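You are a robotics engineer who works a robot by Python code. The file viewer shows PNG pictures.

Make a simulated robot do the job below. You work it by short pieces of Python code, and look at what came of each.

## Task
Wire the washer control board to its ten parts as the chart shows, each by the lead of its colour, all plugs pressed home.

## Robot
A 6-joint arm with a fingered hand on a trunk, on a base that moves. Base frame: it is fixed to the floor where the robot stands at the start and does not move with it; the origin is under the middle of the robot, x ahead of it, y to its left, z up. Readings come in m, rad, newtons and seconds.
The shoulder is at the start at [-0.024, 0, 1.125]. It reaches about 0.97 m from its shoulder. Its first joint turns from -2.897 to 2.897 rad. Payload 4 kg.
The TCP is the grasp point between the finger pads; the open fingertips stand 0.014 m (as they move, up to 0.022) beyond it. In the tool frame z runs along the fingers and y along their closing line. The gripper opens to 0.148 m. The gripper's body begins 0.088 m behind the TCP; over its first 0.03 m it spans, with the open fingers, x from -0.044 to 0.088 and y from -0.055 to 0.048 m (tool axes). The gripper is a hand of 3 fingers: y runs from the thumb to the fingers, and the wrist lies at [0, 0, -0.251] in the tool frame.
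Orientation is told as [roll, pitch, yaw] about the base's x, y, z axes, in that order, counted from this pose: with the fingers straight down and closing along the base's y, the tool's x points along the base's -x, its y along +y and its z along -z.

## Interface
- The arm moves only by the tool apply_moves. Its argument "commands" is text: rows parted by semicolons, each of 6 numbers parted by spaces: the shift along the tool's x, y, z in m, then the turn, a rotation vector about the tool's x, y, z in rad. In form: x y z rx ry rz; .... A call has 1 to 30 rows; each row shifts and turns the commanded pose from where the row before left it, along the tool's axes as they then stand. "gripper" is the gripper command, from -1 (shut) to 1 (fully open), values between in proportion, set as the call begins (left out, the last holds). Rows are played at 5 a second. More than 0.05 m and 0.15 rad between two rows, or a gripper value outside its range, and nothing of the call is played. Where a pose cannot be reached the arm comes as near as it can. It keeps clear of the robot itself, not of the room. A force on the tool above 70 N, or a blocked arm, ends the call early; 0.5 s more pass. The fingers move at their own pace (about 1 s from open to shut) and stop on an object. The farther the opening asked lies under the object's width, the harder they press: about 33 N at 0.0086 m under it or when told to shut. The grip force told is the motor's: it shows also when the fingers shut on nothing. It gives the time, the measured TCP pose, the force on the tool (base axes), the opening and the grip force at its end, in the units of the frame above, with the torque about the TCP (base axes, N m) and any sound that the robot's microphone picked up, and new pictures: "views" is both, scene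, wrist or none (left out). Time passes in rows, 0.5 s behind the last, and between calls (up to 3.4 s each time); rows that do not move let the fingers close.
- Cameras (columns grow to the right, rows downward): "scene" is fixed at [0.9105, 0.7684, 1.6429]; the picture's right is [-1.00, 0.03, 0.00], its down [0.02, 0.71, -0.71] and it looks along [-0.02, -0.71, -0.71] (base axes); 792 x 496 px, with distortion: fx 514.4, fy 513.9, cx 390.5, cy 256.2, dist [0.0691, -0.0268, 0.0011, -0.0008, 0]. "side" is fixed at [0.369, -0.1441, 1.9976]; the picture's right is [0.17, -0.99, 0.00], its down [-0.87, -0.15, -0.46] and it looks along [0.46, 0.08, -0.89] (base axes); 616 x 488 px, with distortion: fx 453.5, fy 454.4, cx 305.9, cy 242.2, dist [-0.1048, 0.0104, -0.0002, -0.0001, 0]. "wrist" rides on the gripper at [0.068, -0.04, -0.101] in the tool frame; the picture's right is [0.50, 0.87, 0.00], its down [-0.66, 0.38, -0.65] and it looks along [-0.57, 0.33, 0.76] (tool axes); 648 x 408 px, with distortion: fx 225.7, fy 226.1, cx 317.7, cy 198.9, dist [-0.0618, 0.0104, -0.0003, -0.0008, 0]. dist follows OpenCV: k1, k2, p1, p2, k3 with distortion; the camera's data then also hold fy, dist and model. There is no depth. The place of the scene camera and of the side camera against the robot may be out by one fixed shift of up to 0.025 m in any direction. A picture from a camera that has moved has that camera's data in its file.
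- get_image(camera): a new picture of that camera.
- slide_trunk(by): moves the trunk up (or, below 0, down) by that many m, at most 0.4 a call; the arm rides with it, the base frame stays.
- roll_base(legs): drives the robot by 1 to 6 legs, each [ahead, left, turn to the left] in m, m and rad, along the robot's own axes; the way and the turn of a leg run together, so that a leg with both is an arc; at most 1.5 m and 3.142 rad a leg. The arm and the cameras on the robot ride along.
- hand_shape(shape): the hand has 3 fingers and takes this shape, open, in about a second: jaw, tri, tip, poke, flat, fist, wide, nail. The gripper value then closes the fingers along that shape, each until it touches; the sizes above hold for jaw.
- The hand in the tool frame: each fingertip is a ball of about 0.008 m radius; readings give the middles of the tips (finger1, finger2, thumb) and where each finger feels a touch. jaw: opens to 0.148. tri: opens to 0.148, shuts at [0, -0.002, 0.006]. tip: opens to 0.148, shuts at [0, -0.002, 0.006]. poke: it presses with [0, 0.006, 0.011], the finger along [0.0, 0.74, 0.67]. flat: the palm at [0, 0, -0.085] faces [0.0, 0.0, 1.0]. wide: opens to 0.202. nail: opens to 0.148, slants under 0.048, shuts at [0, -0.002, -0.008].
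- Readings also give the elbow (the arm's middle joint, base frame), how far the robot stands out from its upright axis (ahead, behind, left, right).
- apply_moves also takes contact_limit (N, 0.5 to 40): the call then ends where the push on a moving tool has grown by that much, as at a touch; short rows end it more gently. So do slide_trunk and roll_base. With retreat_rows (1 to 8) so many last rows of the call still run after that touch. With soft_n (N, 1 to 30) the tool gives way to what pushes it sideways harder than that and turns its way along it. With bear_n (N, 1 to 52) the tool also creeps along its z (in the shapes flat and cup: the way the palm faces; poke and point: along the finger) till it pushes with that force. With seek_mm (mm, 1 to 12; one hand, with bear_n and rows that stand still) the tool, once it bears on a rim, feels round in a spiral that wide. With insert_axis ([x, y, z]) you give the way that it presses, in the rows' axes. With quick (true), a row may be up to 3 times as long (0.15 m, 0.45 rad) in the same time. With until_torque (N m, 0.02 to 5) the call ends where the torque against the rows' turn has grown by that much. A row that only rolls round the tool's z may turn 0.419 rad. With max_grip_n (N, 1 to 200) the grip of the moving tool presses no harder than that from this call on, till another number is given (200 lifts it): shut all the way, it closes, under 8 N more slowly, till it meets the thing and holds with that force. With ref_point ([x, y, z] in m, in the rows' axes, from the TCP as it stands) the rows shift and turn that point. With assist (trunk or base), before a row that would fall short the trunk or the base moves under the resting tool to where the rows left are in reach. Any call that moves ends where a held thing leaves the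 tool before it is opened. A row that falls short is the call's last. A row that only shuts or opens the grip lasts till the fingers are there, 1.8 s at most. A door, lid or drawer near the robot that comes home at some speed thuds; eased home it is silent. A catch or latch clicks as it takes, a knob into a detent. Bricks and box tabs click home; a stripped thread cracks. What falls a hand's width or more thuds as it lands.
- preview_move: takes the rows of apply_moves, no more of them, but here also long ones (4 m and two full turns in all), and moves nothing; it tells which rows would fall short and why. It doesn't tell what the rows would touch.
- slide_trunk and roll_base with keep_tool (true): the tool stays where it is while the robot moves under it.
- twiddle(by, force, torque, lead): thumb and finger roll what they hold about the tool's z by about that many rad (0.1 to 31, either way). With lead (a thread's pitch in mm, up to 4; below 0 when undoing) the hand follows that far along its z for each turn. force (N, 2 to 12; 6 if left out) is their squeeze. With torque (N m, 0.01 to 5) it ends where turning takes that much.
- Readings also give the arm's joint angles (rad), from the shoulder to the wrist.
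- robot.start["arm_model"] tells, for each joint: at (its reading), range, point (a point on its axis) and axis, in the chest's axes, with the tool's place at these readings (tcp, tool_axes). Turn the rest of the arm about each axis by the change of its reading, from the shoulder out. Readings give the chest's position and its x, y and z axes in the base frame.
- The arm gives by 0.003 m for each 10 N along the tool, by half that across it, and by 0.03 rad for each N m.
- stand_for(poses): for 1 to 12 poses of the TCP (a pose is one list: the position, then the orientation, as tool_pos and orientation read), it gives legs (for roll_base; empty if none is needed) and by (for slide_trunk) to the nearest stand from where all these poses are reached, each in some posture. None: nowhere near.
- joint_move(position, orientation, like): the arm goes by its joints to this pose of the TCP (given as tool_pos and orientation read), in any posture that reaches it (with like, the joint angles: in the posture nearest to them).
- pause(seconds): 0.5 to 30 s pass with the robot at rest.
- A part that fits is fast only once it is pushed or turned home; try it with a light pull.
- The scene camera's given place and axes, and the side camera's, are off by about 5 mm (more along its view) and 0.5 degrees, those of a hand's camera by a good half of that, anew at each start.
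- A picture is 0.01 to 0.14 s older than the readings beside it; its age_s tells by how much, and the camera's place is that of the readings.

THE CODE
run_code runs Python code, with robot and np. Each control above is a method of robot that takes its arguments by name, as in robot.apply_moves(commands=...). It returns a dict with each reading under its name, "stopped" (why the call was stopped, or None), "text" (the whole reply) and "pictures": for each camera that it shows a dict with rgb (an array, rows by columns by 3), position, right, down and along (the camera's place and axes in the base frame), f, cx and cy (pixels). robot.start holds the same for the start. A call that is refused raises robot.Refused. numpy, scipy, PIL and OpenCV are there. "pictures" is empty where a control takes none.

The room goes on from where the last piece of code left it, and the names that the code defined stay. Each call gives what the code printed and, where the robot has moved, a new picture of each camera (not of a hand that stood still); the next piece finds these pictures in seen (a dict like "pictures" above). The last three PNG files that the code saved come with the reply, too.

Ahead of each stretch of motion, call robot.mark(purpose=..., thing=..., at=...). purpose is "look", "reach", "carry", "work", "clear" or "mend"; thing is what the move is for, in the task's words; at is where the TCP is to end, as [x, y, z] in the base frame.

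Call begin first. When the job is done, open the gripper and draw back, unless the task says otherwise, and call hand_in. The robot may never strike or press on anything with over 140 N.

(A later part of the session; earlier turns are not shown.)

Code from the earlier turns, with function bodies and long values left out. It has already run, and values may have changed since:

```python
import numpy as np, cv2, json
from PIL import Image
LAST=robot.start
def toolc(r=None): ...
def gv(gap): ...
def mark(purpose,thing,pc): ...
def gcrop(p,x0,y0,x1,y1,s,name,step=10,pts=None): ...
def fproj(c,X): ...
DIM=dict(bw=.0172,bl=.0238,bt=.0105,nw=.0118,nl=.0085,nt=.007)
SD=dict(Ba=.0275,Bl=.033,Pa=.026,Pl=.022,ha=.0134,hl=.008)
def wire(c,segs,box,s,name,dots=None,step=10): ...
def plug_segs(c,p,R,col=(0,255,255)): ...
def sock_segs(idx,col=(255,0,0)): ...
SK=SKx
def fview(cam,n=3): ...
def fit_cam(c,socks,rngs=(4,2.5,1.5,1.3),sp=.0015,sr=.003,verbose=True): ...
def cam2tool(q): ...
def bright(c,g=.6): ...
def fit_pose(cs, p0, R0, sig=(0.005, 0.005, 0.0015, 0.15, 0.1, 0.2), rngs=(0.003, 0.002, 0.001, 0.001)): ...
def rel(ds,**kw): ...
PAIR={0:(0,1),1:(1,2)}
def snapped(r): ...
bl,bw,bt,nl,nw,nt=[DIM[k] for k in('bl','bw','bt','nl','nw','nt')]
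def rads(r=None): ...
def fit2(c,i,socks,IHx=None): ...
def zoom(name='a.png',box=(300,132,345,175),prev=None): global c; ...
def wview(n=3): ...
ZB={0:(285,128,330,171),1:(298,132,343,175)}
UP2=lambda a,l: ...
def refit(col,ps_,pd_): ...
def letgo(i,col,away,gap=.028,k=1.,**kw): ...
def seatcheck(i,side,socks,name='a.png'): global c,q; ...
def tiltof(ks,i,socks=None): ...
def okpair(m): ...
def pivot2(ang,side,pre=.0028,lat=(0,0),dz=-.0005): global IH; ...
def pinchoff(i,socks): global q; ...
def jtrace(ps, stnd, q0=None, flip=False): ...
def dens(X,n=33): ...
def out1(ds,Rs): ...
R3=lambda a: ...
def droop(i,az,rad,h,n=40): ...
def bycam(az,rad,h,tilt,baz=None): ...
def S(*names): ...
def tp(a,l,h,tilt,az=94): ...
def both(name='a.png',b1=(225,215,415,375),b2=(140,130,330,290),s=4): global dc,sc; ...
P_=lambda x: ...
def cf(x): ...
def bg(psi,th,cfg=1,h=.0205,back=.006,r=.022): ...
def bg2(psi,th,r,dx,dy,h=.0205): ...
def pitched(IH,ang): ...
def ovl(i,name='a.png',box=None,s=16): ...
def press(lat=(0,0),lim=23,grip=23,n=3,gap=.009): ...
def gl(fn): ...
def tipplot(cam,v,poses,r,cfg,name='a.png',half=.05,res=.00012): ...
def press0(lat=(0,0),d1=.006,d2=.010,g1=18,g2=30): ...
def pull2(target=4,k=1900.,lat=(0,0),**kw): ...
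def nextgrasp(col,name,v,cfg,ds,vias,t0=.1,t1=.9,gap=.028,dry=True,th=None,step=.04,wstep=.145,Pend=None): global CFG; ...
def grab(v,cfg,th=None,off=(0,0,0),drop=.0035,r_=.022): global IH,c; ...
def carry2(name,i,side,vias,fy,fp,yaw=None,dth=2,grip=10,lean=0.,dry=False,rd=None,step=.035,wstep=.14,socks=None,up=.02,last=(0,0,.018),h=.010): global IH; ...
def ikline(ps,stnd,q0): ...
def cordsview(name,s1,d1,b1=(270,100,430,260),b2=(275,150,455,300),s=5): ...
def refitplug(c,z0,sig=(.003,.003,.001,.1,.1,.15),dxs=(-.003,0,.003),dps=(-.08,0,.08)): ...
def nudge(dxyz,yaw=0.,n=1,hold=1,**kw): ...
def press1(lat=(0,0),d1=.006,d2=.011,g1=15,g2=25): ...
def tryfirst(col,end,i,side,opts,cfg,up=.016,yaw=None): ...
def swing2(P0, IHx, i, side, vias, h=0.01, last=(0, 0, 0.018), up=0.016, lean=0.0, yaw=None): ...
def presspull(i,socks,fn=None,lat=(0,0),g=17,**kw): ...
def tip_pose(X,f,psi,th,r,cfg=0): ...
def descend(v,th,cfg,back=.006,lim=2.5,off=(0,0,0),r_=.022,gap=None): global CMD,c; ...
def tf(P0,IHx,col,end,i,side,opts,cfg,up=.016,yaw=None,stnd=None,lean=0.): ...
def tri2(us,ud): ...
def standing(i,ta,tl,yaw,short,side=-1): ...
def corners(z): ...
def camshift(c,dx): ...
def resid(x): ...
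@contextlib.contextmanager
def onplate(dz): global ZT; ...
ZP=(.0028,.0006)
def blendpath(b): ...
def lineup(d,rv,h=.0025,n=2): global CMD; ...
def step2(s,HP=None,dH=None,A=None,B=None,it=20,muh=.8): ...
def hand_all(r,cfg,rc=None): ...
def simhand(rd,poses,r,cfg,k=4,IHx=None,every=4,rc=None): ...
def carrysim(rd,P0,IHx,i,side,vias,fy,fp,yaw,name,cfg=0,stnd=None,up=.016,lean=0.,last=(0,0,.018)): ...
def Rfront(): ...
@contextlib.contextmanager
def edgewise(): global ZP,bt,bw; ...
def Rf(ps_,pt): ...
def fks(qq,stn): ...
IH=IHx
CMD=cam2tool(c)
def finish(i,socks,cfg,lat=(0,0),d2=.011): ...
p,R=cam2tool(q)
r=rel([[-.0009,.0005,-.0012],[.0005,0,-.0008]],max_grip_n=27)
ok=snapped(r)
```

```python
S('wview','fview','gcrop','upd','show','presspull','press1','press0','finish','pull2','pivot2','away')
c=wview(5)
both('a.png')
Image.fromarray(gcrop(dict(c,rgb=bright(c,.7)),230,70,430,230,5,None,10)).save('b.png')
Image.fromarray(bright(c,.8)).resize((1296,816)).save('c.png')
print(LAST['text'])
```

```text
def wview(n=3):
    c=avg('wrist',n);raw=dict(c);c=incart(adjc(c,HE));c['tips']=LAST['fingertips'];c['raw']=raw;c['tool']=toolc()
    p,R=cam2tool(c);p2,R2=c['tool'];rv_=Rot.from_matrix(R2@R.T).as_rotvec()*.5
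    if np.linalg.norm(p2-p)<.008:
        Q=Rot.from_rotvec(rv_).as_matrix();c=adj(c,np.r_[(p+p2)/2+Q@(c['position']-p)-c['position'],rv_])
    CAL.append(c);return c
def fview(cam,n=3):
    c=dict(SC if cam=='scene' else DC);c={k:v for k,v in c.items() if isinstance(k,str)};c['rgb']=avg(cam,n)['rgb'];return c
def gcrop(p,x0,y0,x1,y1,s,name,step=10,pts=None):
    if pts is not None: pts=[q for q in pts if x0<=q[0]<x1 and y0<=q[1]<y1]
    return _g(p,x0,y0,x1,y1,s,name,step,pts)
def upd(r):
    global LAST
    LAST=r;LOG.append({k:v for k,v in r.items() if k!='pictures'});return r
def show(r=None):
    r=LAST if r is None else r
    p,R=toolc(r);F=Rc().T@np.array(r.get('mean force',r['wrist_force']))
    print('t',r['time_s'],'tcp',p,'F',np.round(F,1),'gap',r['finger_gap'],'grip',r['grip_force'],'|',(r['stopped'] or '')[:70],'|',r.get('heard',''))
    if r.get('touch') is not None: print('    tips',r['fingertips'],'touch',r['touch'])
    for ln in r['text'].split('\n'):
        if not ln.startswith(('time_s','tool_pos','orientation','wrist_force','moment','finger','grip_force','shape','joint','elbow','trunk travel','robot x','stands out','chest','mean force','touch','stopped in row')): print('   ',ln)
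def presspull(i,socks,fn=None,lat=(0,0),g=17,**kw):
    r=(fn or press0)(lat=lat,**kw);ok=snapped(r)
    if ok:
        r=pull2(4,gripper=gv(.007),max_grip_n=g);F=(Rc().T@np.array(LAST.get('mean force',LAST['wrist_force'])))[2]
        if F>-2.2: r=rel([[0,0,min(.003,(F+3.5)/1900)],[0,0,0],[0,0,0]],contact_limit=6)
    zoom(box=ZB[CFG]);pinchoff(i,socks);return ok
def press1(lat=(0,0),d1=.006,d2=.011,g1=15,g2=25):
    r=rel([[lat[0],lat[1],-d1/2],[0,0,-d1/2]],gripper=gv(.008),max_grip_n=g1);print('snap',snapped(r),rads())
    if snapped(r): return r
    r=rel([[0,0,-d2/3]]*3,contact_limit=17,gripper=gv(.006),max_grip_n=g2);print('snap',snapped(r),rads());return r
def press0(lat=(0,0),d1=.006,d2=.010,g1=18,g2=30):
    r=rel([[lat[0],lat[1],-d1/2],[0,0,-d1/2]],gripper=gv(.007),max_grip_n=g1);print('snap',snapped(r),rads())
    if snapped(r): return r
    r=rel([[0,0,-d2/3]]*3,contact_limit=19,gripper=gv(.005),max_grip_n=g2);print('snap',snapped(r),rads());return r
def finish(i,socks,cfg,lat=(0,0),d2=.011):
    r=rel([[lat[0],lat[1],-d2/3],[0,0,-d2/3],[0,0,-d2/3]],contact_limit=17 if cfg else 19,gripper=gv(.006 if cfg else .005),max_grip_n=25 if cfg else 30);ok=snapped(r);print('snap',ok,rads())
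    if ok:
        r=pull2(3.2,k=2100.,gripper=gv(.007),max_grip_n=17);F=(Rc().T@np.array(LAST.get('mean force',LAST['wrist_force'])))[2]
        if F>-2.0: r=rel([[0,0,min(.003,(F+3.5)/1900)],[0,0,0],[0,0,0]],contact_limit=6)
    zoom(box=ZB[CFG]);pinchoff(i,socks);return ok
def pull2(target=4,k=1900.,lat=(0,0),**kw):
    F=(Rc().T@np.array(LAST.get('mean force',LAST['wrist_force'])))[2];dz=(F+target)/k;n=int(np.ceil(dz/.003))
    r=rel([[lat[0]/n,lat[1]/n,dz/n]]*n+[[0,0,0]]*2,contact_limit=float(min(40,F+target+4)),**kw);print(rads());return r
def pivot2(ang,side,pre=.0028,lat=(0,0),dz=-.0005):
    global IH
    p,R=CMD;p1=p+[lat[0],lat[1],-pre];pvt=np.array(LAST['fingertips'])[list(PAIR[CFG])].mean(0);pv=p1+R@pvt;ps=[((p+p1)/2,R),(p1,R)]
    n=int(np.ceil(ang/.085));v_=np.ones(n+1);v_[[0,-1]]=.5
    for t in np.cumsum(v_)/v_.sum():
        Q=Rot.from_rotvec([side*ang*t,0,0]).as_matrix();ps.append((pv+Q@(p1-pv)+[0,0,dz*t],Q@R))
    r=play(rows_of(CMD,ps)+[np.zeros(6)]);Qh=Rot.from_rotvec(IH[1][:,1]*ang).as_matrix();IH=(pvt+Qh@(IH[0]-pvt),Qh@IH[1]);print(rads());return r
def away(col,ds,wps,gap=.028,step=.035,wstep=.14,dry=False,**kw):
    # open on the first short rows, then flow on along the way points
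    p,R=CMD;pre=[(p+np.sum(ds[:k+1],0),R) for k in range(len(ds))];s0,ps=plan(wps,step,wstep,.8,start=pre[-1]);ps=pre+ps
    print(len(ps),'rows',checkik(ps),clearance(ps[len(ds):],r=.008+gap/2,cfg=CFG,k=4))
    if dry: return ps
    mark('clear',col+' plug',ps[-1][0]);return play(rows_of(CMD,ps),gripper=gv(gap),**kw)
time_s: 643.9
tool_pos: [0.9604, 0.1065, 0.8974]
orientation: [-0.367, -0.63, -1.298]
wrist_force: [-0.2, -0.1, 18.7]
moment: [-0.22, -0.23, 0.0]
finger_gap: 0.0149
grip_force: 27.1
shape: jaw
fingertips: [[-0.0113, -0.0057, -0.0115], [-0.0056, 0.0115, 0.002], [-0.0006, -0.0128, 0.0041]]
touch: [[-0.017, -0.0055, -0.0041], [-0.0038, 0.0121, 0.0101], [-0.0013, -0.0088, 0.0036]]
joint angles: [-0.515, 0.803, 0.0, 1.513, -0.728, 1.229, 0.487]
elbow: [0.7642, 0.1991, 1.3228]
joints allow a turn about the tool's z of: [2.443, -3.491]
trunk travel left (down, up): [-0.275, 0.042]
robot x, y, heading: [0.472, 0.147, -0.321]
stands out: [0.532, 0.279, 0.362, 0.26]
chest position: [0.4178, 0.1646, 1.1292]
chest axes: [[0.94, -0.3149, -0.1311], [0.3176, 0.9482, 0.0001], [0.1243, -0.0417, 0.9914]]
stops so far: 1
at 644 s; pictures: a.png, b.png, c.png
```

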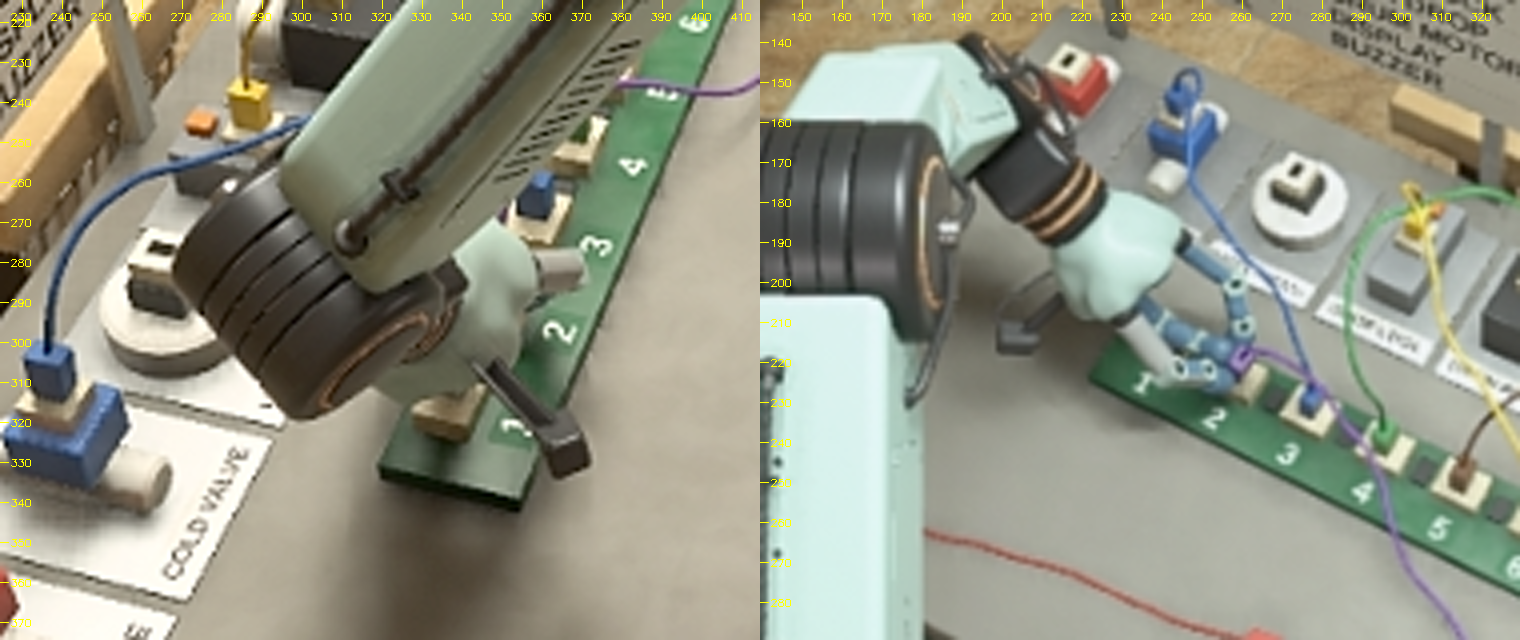

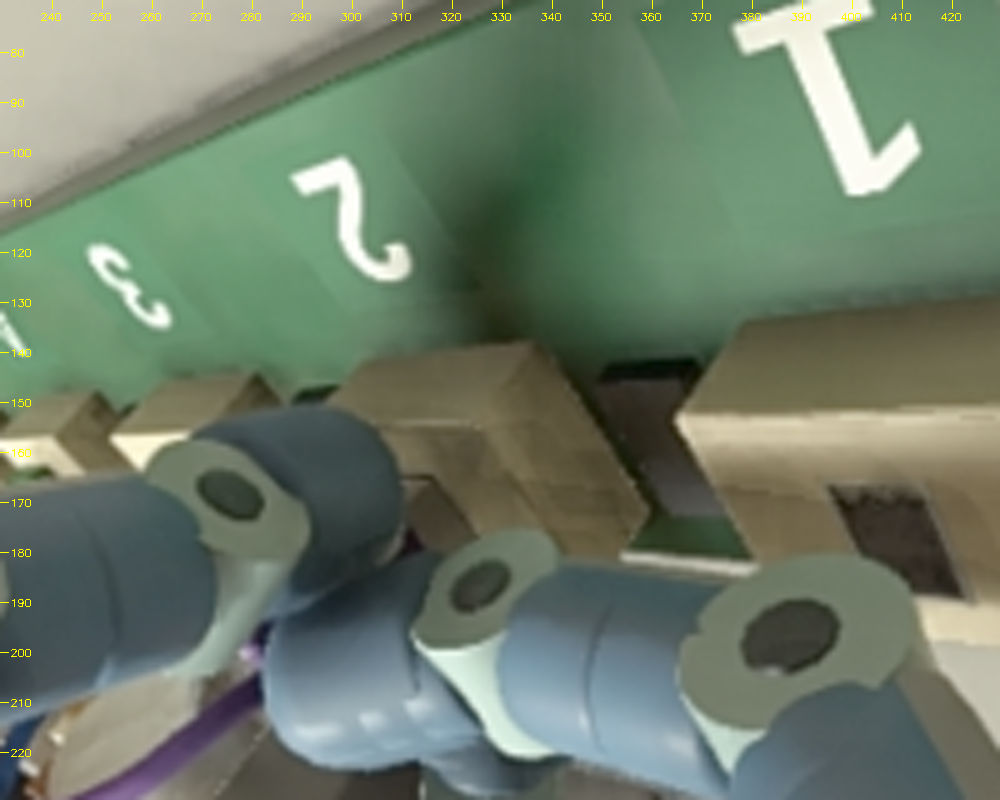

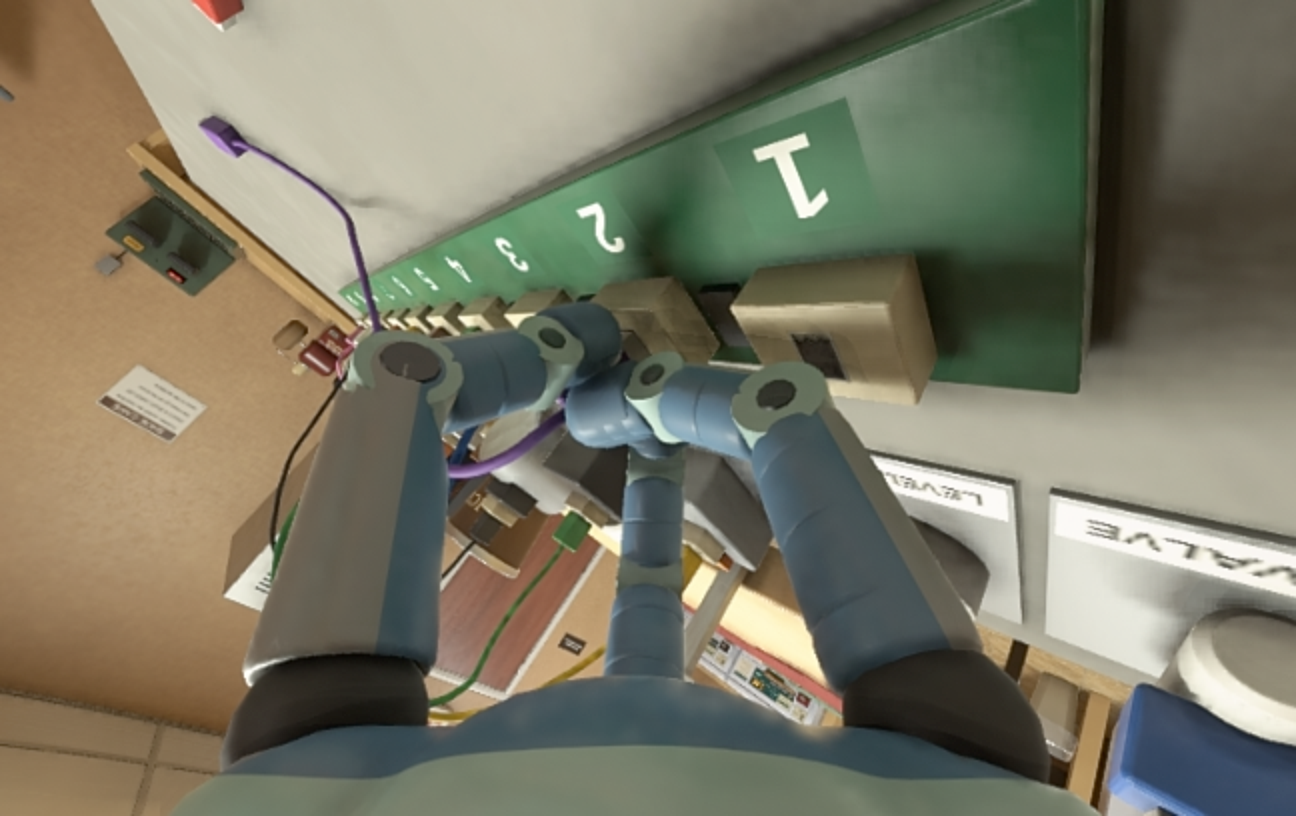

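```python
dc=fview('side',8)
Image.fromarray(gcrop(dict(dc,rgb=bright(dc,.8)),235,195,295,245,16,None,5)).save('a.png')
Image.fromarray(gcrop(dict(c,rgb=bright(c,.55)),270,140,350,220,12,None,5)).save('b.png')
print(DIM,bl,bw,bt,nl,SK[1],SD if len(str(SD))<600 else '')
S('fit_pose','seated','wire','fit2','nose','rads','Rplug_in','cam2tool','Rfront','edgewise')
print(CMD,toolc())
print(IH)
```

```text
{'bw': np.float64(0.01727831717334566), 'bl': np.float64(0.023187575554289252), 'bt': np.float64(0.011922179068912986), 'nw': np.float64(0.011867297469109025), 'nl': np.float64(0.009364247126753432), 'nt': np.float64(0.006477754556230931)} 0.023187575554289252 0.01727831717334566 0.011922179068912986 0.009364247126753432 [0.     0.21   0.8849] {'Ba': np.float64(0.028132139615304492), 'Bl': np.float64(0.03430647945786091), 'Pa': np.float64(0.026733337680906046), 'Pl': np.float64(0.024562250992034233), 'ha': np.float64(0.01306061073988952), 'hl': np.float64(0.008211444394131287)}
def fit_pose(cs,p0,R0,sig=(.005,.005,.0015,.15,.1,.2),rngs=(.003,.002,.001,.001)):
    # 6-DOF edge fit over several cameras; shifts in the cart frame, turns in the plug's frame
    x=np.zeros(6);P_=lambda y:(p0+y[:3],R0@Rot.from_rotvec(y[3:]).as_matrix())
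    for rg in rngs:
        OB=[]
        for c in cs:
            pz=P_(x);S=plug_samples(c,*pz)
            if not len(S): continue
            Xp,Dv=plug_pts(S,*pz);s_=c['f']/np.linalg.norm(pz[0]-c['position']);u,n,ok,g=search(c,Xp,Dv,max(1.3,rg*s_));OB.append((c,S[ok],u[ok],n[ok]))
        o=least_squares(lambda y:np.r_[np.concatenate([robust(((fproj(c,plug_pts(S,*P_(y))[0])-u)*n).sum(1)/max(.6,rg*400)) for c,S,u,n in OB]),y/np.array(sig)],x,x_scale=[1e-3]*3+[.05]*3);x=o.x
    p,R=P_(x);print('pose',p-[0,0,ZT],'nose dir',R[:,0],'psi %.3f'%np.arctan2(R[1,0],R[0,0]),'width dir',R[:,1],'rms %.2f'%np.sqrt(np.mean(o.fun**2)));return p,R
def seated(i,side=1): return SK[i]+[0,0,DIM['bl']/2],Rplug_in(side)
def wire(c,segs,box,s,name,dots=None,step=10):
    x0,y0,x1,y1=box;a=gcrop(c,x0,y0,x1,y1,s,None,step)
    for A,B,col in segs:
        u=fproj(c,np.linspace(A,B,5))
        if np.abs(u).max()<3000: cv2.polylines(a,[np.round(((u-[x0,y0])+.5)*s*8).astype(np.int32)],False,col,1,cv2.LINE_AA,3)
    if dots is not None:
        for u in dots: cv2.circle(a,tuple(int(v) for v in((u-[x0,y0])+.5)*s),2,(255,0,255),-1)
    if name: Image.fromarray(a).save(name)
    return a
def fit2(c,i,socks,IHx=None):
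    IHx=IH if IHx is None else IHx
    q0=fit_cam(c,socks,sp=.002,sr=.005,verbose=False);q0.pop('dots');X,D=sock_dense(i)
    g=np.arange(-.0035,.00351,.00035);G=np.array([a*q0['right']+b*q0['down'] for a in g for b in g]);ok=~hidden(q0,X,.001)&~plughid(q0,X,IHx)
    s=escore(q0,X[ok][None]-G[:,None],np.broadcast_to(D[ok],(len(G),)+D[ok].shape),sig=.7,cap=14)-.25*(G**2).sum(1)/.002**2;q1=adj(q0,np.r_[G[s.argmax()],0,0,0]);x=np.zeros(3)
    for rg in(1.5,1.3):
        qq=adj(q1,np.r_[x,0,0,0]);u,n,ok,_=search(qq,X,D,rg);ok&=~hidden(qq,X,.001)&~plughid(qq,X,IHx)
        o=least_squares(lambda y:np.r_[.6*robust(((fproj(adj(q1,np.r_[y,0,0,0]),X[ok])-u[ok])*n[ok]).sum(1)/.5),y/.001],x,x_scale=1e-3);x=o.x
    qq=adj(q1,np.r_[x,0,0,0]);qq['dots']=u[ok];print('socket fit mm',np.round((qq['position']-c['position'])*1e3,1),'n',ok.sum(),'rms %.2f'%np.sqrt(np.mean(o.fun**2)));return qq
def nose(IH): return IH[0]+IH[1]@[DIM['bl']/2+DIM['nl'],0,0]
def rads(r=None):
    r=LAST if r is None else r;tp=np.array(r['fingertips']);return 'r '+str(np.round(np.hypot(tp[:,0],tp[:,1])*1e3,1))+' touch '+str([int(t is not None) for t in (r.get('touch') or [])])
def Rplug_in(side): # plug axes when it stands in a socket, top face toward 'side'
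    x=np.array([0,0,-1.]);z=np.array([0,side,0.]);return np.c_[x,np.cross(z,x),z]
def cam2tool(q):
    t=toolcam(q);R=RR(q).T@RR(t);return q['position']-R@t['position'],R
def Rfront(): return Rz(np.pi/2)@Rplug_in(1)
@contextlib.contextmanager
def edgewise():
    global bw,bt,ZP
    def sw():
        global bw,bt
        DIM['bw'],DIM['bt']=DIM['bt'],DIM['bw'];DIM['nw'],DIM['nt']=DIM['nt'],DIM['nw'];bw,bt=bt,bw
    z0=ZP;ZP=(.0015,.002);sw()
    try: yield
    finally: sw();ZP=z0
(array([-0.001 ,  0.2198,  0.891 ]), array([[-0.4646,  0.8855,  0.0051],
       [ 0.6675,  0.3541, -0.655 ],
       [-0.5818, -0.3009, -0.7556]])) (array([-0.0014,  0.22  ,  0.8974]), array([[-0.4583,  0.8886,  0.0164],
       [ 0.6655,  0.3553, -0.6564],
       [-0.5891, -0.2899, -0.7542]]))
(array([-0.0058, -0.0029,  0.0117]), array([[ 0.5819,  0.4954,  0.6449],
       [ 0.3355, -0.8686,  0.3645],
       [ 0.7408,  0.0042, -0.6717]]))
at 644 s; pictures: a.png, b.png
```

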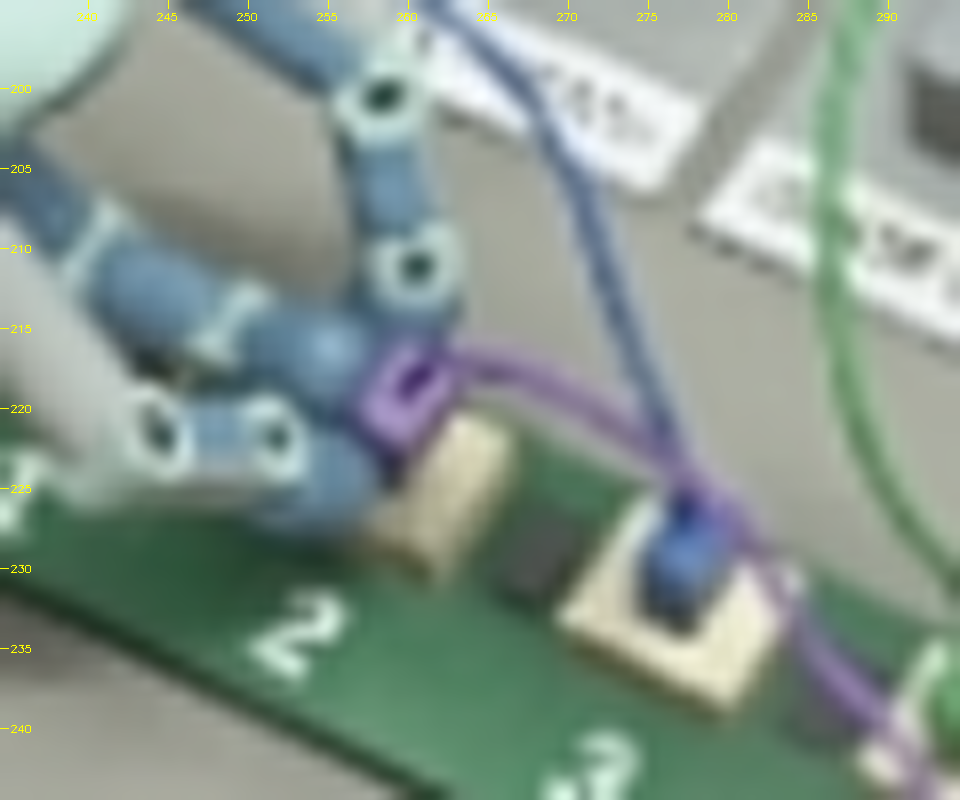

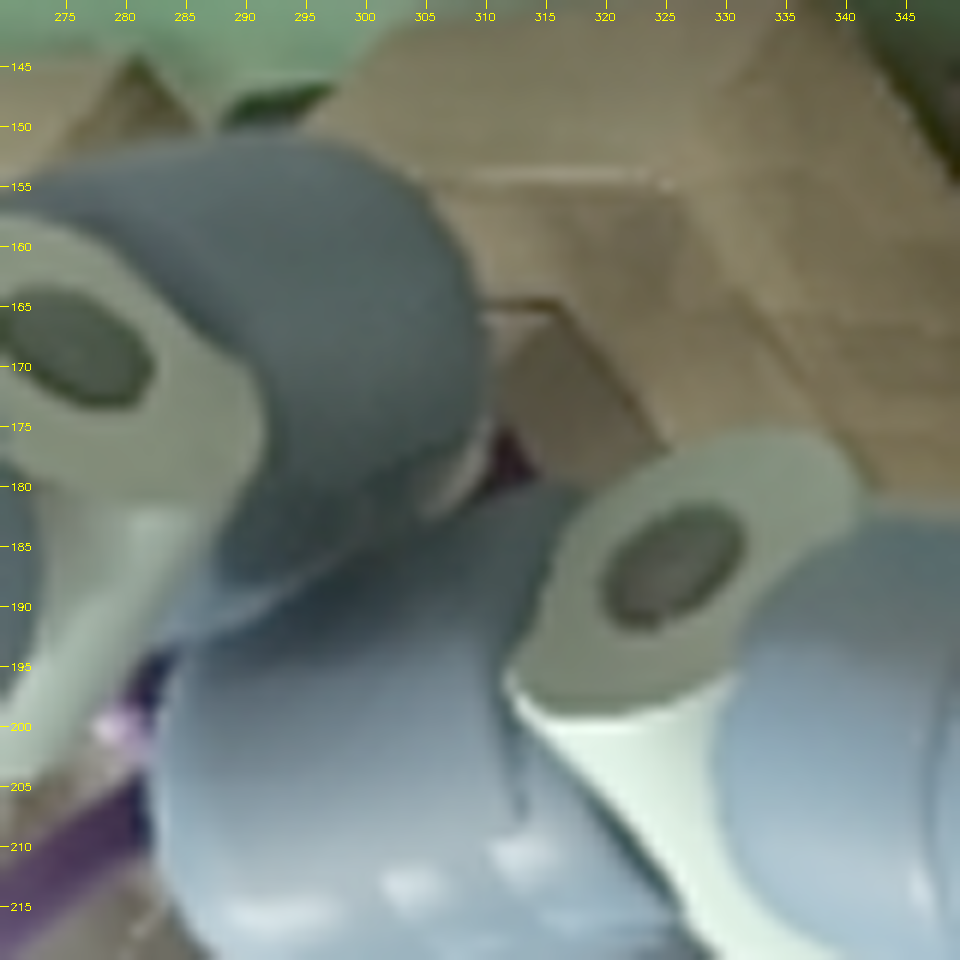

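```python
S('plug_samples','plug_pts','fit_cam','ovl','plug_segs') if 'plug_segs' in globals() else S('fit_cam','ovl')
qd=fit_cam(dc,[2,3,4],sp=.002,sr=.004,verbose=False)
print(fproj(qd,np.array([SK[1]+[0,0,bl],SK[2]+[0,0,bl],SK[1],SK[1]+[0,0,bl+.006],SK[1]+[0,-.005,bl+.006],SK[1]+[0.005,-.005,bl+.006]])))
q=fit2(c,1,[0,1,2]);p,R=cam2tool(q)
for k in('fingertips','touch'): print(k,np.round((np.array(LAST[k])@R.T+p-SK[1])*1e3,1))
```

```text
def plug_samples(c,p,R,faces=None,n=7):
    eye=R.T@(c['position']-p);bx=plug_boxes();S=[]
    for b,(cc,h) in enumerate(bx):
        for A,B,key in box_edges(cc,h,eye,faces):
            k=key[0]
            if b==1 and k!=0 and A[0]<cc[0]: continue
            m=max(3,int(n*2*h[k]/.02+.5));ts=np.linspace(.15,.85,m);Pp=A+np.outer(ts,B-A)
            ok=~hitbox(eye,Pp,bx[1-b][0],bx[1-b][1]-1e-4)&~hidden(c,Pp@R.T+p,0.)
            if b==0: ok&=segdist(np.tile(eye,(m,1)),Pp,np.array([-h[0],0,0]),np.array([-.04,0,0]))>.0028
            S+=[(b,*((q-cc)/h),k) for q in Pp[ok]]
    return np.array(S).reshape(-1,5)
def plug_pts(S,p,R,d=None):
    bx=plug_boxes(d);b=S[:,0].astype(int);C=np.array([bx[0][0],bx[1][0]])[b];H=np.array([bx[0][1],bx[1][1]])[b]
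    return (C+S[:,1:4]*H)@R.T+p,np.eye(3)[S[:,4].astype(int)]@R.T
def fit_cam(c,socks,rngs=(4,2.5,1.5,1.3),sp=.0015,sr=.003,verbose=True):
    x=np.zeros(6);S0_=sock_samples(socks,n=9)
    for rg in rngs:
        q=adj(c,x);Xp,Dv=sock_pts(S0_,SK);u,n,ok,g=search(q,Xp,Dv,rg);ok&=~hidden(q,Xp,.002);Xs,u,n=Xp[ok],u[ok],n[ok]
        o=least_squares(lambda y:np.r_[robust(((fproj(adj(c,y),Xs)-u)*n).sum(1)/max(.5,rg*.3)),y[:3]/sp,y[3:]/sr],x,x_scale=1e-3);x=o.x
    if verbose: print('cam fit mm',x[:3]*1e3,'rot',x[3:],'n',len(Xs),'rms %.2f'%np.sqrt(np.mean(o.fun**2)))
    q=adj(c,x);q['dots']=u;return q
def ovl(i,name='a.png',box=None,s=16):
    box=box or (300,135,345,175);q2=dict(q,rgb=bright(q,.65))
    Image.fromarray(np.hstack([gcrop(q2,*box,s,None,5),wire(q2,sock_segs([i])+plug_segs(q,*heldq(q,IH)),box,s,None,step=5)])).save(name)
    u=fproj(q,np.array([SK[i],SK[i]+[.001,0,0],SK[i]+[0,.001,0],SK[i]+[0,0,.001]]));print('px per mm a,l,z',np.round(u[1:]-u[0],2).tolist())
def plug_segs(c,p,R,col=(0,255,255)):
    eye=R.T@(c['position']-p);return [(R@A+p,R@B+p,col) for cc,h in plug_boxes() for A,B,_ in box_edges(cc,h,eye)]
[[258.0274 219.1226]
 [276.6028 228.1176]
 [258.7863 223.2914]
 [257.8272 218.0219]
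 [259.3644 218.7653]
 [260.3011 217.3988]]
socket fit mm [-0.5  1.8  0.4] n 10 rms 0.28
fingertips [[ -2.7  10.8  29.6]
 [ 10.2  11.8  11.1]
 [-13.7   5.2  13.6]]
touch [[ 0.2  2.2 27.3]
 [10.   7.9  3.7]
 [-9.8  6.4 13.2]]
at 644 s; pictures: none, as the robot has not moved
```

```python
ims=[]
for ta,tl,yw,sh,dl in((0,-11,0,.006,0),(0,-14,0,.007,0),(0,-8,0,.005,0)):
    pz=standing(1,ta,tl,yw,sh);pz=(pz[0]+[0,dl,0],pz[1]);print(pz[0]-SK[1],pz[1][:,0])
    ims.append(np.vstack([wire(dict(q,rgb=bright(q,.55)),sock_segs([1])+plug_segs(q,*pz),(272,145,342,215),7,None,step=10),wire(dict(qd,rgb=bright(qd,.8)),sock_segs([1])+plug_segs(qd,*pz),(242,202,277,237),14,None,step=5)]))
Image.fromarray(np.hstack(ims)).save('a.png')
```

```text
[ 0.     -0.0034  0.0173] [ 0.      0.1908 -0.9816]
[ 0.     -0.0045  0.018 ] [ 0.      0.2419 -0.9703]
[ 0.     -0.0023  0.0164] [ 0.      0.1392 -0.9903]
at 644 s; pictures: a.png
```

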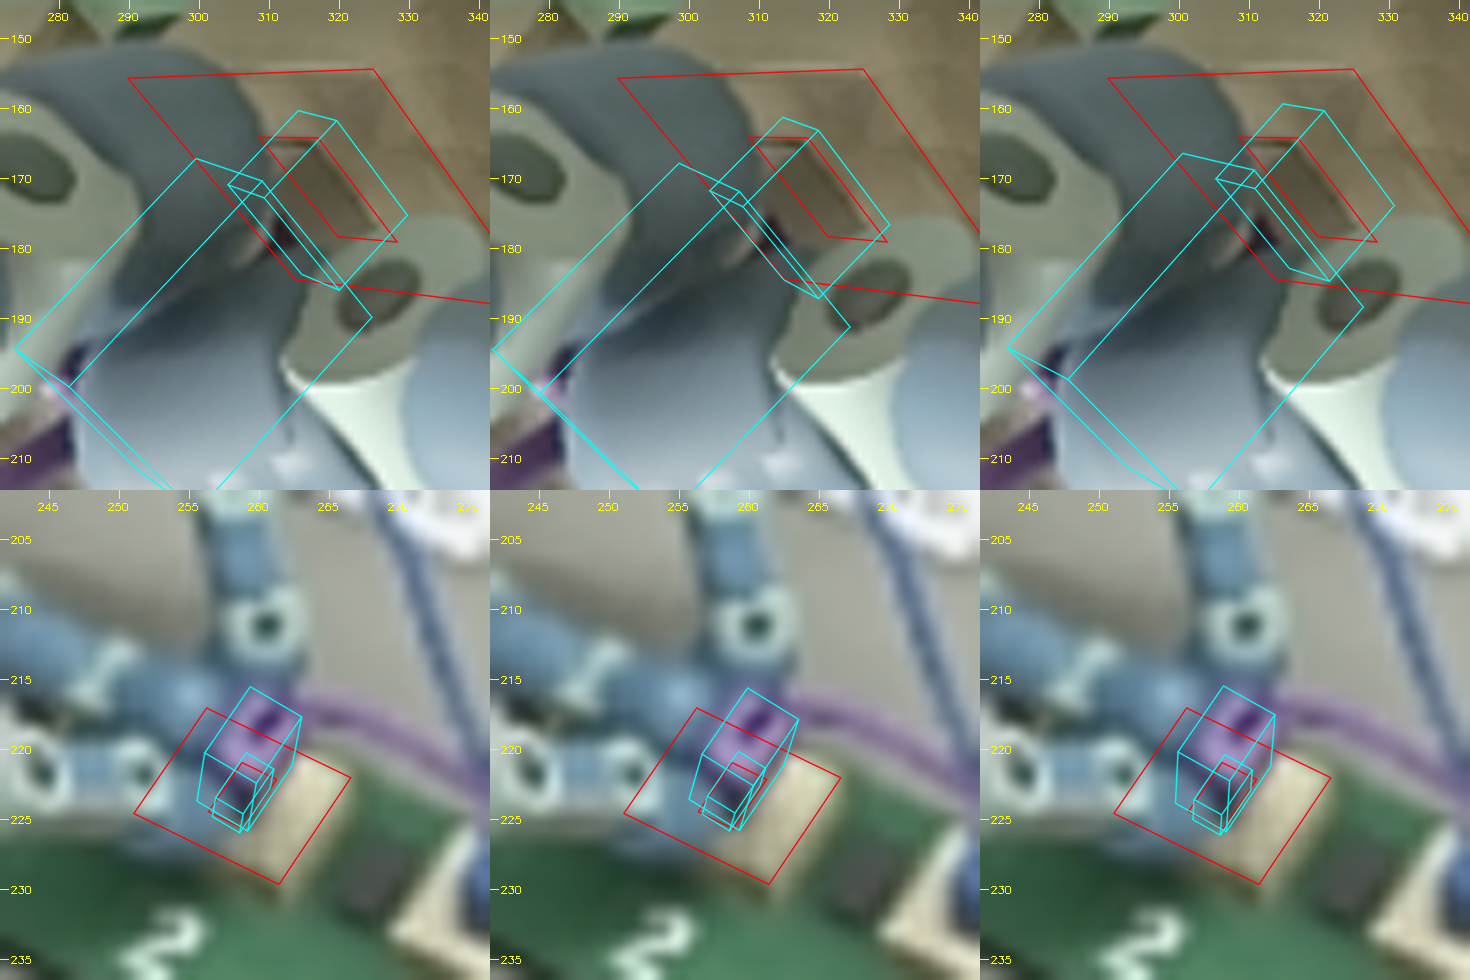

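```python
mark('mend','purple plug',CMD[0]+[0,.012,.018])
r=rel([[0,0,.004],[0,.002,.004],[0,.004,.005],[0,.006,.005],[0,0,0]],gripper=gv(.022),max_grip_n=8)
c=wview(5);dc=fview('side',5)
Image.fromarray(np.hstack([gcrop(dict(c,rgb=bright(c,.65)),240,100,360,220,6,None,10),gcrop(dict(dc,rgb=bright(dc,.8)),230,190,302,262,10,None,10)])).save('a.png')
```

```text
t 645.4 tcp [-0.0019  0.2307  0.9097] F [ 0.5 -0.3  1.2] gap 0.0211 grip 0.1 |  | 
    tips [[0.0124, 0.0065, 0.0036], [-0.0149, 0.0106, 0.0062], [0.0005, -0.0185, 0.0051]] touch [[0.0326, 0.0196, -0.0038], None, None]
    stops so far: 1
    off command mm [-0.9 -1.1  0.7]
at 645 s; pictures: scene, wrist, side, a.png
```

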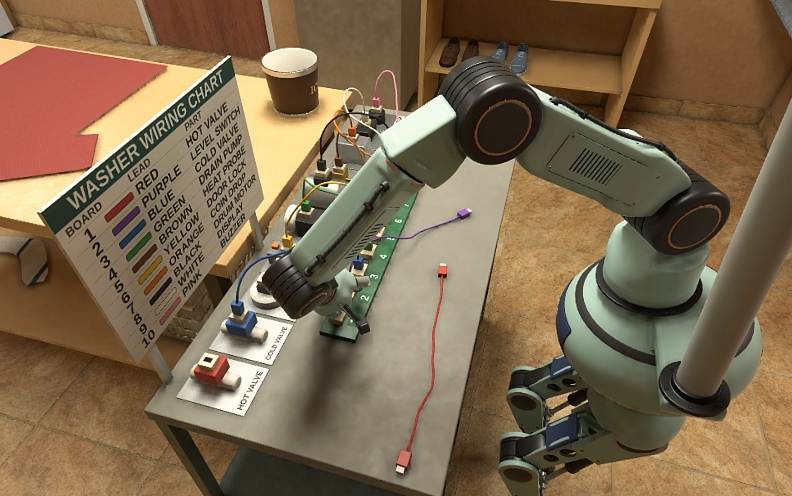

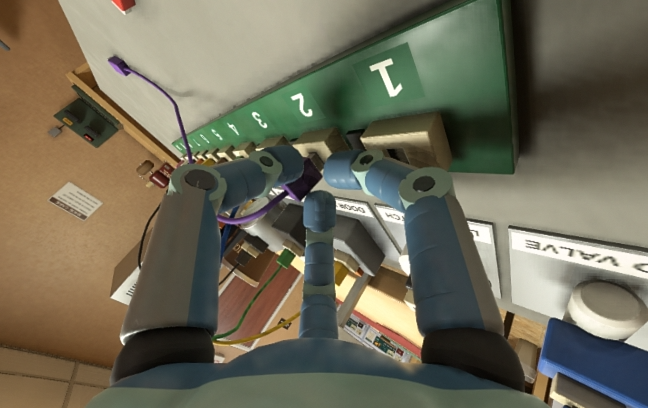

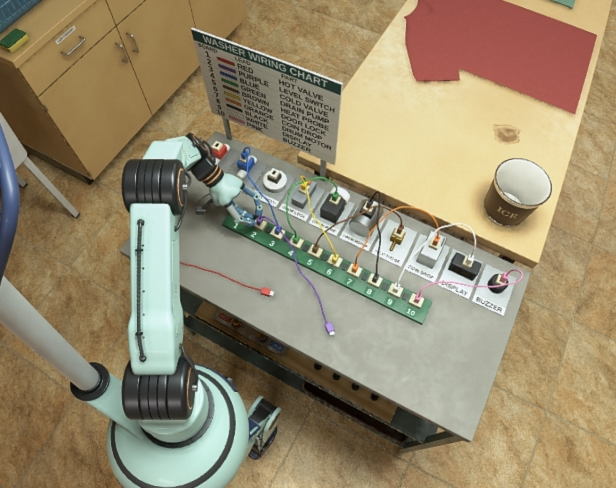

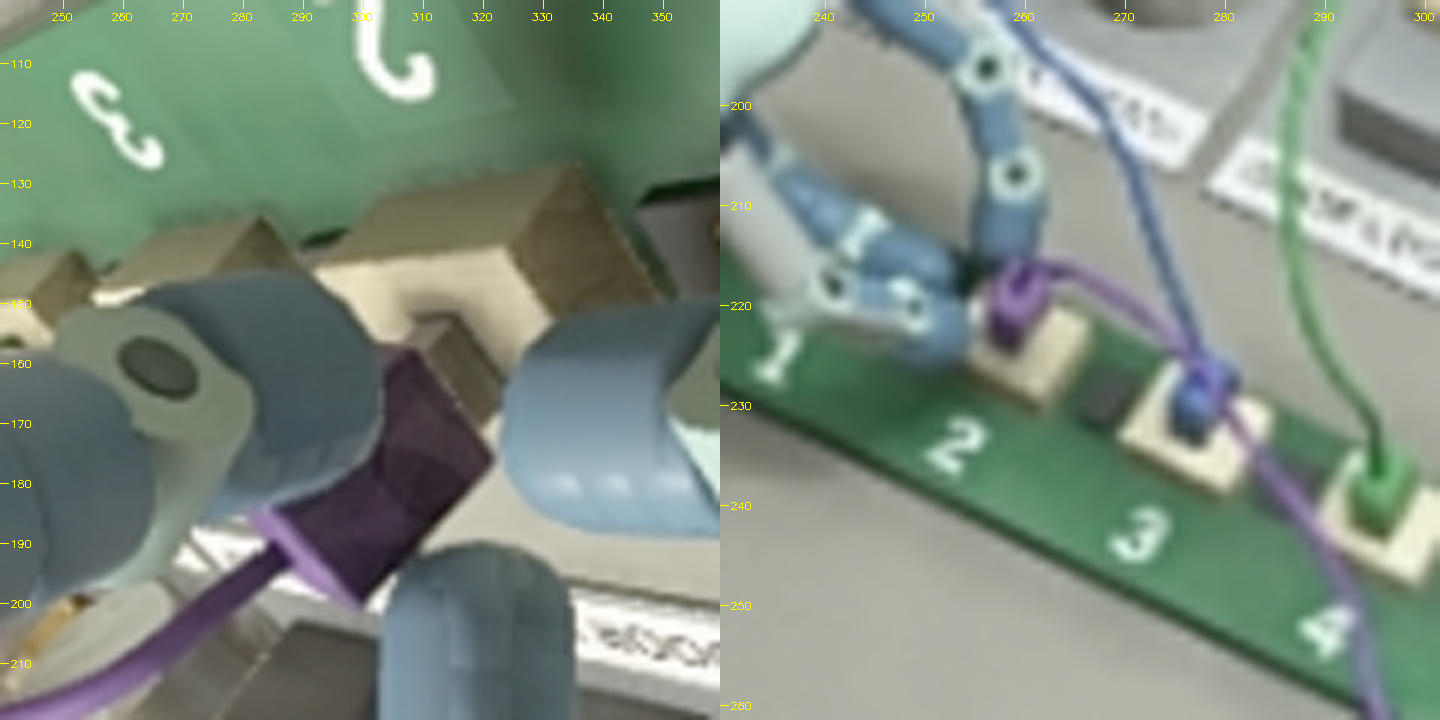

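```python
q=fit2(c,1,[0,1,2],IHx=(np.array([0,0,1.]),np.eye(3)));qd=fit_cam(dc,[2,3,4],sp=.002,sr=.004,verbose=False)
pz=fit_pose([q,qd],*standing(1,0,-4,0,.0055),sig=(.001,.001,.002,.08,.12,.12),rngs=(.002,.0015,.001,.001))
n_=pz[0]+pz[1][:,0]*(bl/2+nl)-SK[1];print('nose',np.round(n_*1e3,1),'tilt',np.round(np.degrees(-pz[1][:2,0]),1))
Image.fromarray(np.hstack([wire(dict(q,rgb=bright(q,.6)),sock_segs([1])+plug_segs(q,*pz),(272,135,342,205),10,None,step=10),wire(dict(qd,rgb=bright(qd,.8)),sock_segs([1])+plug_segs(qd,*pz),(242,202,277,237),20,None,step=5)])).save('a.png')
S('grasp_pose','tip_pose','ih_nom','ih_pinch','ins_pose','hover','descend','close2','grab','sight','airgrasp','contactfit')
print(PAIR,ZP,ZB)
```

```text
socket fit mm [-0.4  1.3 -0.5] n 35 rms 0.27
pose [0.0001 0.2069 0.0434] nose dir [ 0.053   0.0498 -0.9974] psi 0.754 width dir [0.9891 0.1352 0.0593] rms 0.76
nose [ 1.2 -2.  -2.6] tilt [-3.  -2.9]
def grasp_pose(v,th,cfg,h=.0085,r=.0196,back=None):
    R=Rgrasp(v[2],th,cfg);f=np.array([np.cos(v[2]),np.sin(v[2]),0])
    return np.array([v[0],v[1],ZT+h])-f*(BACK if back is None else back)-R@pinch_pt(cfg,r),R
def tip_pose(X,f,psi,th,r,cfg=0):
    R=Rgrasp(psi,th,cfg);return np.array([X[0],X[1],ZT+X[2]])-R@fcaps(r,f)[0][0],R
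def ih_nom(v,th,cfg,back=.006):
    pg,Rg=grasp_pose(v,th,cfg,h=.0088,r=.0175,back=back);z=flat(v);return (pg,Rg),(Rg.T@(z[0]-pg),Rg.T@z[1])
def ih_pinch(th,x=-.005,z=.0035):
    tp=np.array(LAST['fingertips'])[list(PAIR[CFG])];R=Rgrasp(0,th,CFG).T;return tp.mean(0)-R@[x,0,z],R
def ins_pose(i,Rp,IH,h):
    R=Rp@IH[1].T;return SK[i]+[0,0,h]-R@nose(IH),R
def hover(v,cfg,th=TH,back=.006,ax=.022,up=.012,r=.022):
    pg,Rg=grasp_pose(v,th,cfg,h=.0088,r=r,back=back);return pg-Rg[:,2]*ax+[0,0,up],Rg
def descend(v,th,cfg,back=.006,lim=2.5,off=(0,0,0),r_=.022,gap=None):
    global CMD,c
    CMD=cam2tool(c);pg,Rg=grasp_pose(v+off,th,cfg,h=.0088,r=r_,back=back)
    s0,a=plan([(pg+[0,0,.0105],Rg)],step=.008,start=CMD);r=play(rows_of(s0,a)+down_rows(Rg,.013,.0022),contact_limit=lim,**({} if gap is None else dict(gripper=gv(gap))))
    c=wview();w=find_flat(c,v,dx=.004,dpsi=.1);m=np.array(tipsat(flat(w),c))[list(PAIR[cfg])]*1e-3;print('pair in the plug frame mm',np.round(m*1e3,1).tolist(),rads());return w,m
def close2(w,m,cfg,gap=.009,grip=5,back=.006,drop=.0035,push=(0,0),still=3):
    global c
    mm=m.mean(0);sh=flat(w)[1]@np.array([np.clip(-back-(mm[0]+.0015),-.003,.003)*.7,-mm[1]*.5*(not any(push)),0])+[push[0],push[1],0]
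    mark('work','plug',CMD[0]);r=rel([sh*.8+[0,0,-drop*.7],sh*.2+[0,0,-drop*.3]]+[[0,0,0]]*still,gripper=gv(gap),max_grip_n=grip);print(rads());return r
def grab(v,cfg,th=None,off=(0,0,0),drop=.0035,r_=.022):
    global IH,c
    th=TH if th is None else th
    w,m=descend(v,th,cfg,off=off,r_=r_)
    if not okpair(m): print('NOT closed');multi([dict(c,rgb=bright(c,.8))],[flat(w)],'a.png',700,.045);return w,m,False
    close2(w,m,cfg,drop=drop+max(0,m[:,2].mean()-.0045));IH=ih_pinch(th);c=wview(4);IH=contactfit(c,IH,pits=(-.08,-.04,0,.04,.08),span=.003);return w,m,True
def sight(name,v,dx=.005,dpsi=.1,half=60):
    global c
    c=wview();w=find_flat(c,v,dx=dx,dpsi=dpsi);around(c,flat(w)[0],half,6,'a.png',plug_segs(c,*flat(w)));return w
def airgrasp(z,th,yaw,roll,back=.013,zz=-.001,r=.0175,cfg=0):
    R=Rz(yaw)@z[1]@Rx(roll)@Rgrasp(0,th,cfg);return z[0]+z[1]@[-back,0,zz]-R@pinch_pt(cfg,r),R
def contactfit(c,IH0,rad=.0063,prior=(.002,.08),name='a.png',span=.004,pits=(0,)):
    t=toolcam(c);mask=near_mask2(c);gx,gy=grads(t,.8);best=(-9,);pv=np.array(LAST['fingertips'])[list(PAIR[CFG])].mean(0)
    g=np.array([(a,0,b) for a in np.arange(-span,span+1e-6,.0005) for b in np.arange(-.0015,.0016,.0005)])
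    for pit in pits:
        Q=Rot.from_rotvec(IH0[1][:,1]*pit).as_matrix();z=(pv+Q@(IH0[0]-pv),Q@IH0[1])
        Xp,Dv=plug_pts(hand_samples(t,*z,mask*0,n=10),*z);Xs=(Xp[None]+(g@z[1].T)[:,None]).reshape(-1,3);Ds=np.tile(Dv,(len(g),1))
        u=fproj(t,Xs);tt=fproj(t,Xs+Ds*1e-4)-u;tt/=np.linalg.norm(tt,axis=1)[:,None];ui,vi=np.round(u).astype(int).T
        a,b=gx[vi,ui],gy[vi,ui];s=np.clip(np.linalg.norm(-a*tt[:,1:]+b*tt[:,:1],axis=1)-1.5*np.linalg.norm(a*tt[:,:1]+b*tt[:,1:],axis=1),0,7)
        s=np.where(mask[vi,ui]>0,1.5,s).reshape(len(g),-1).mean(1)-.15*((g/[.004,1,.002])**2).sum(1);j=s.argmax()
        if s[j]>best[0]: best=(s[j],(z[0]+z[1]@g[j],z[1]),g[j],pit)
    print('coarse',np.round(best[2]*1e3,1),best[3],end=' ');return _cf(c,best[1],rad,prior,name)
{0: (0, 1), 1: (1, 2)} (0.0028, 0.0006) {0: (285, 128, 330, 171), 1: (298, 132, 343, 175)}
at 645 s; pictures: a.png
```

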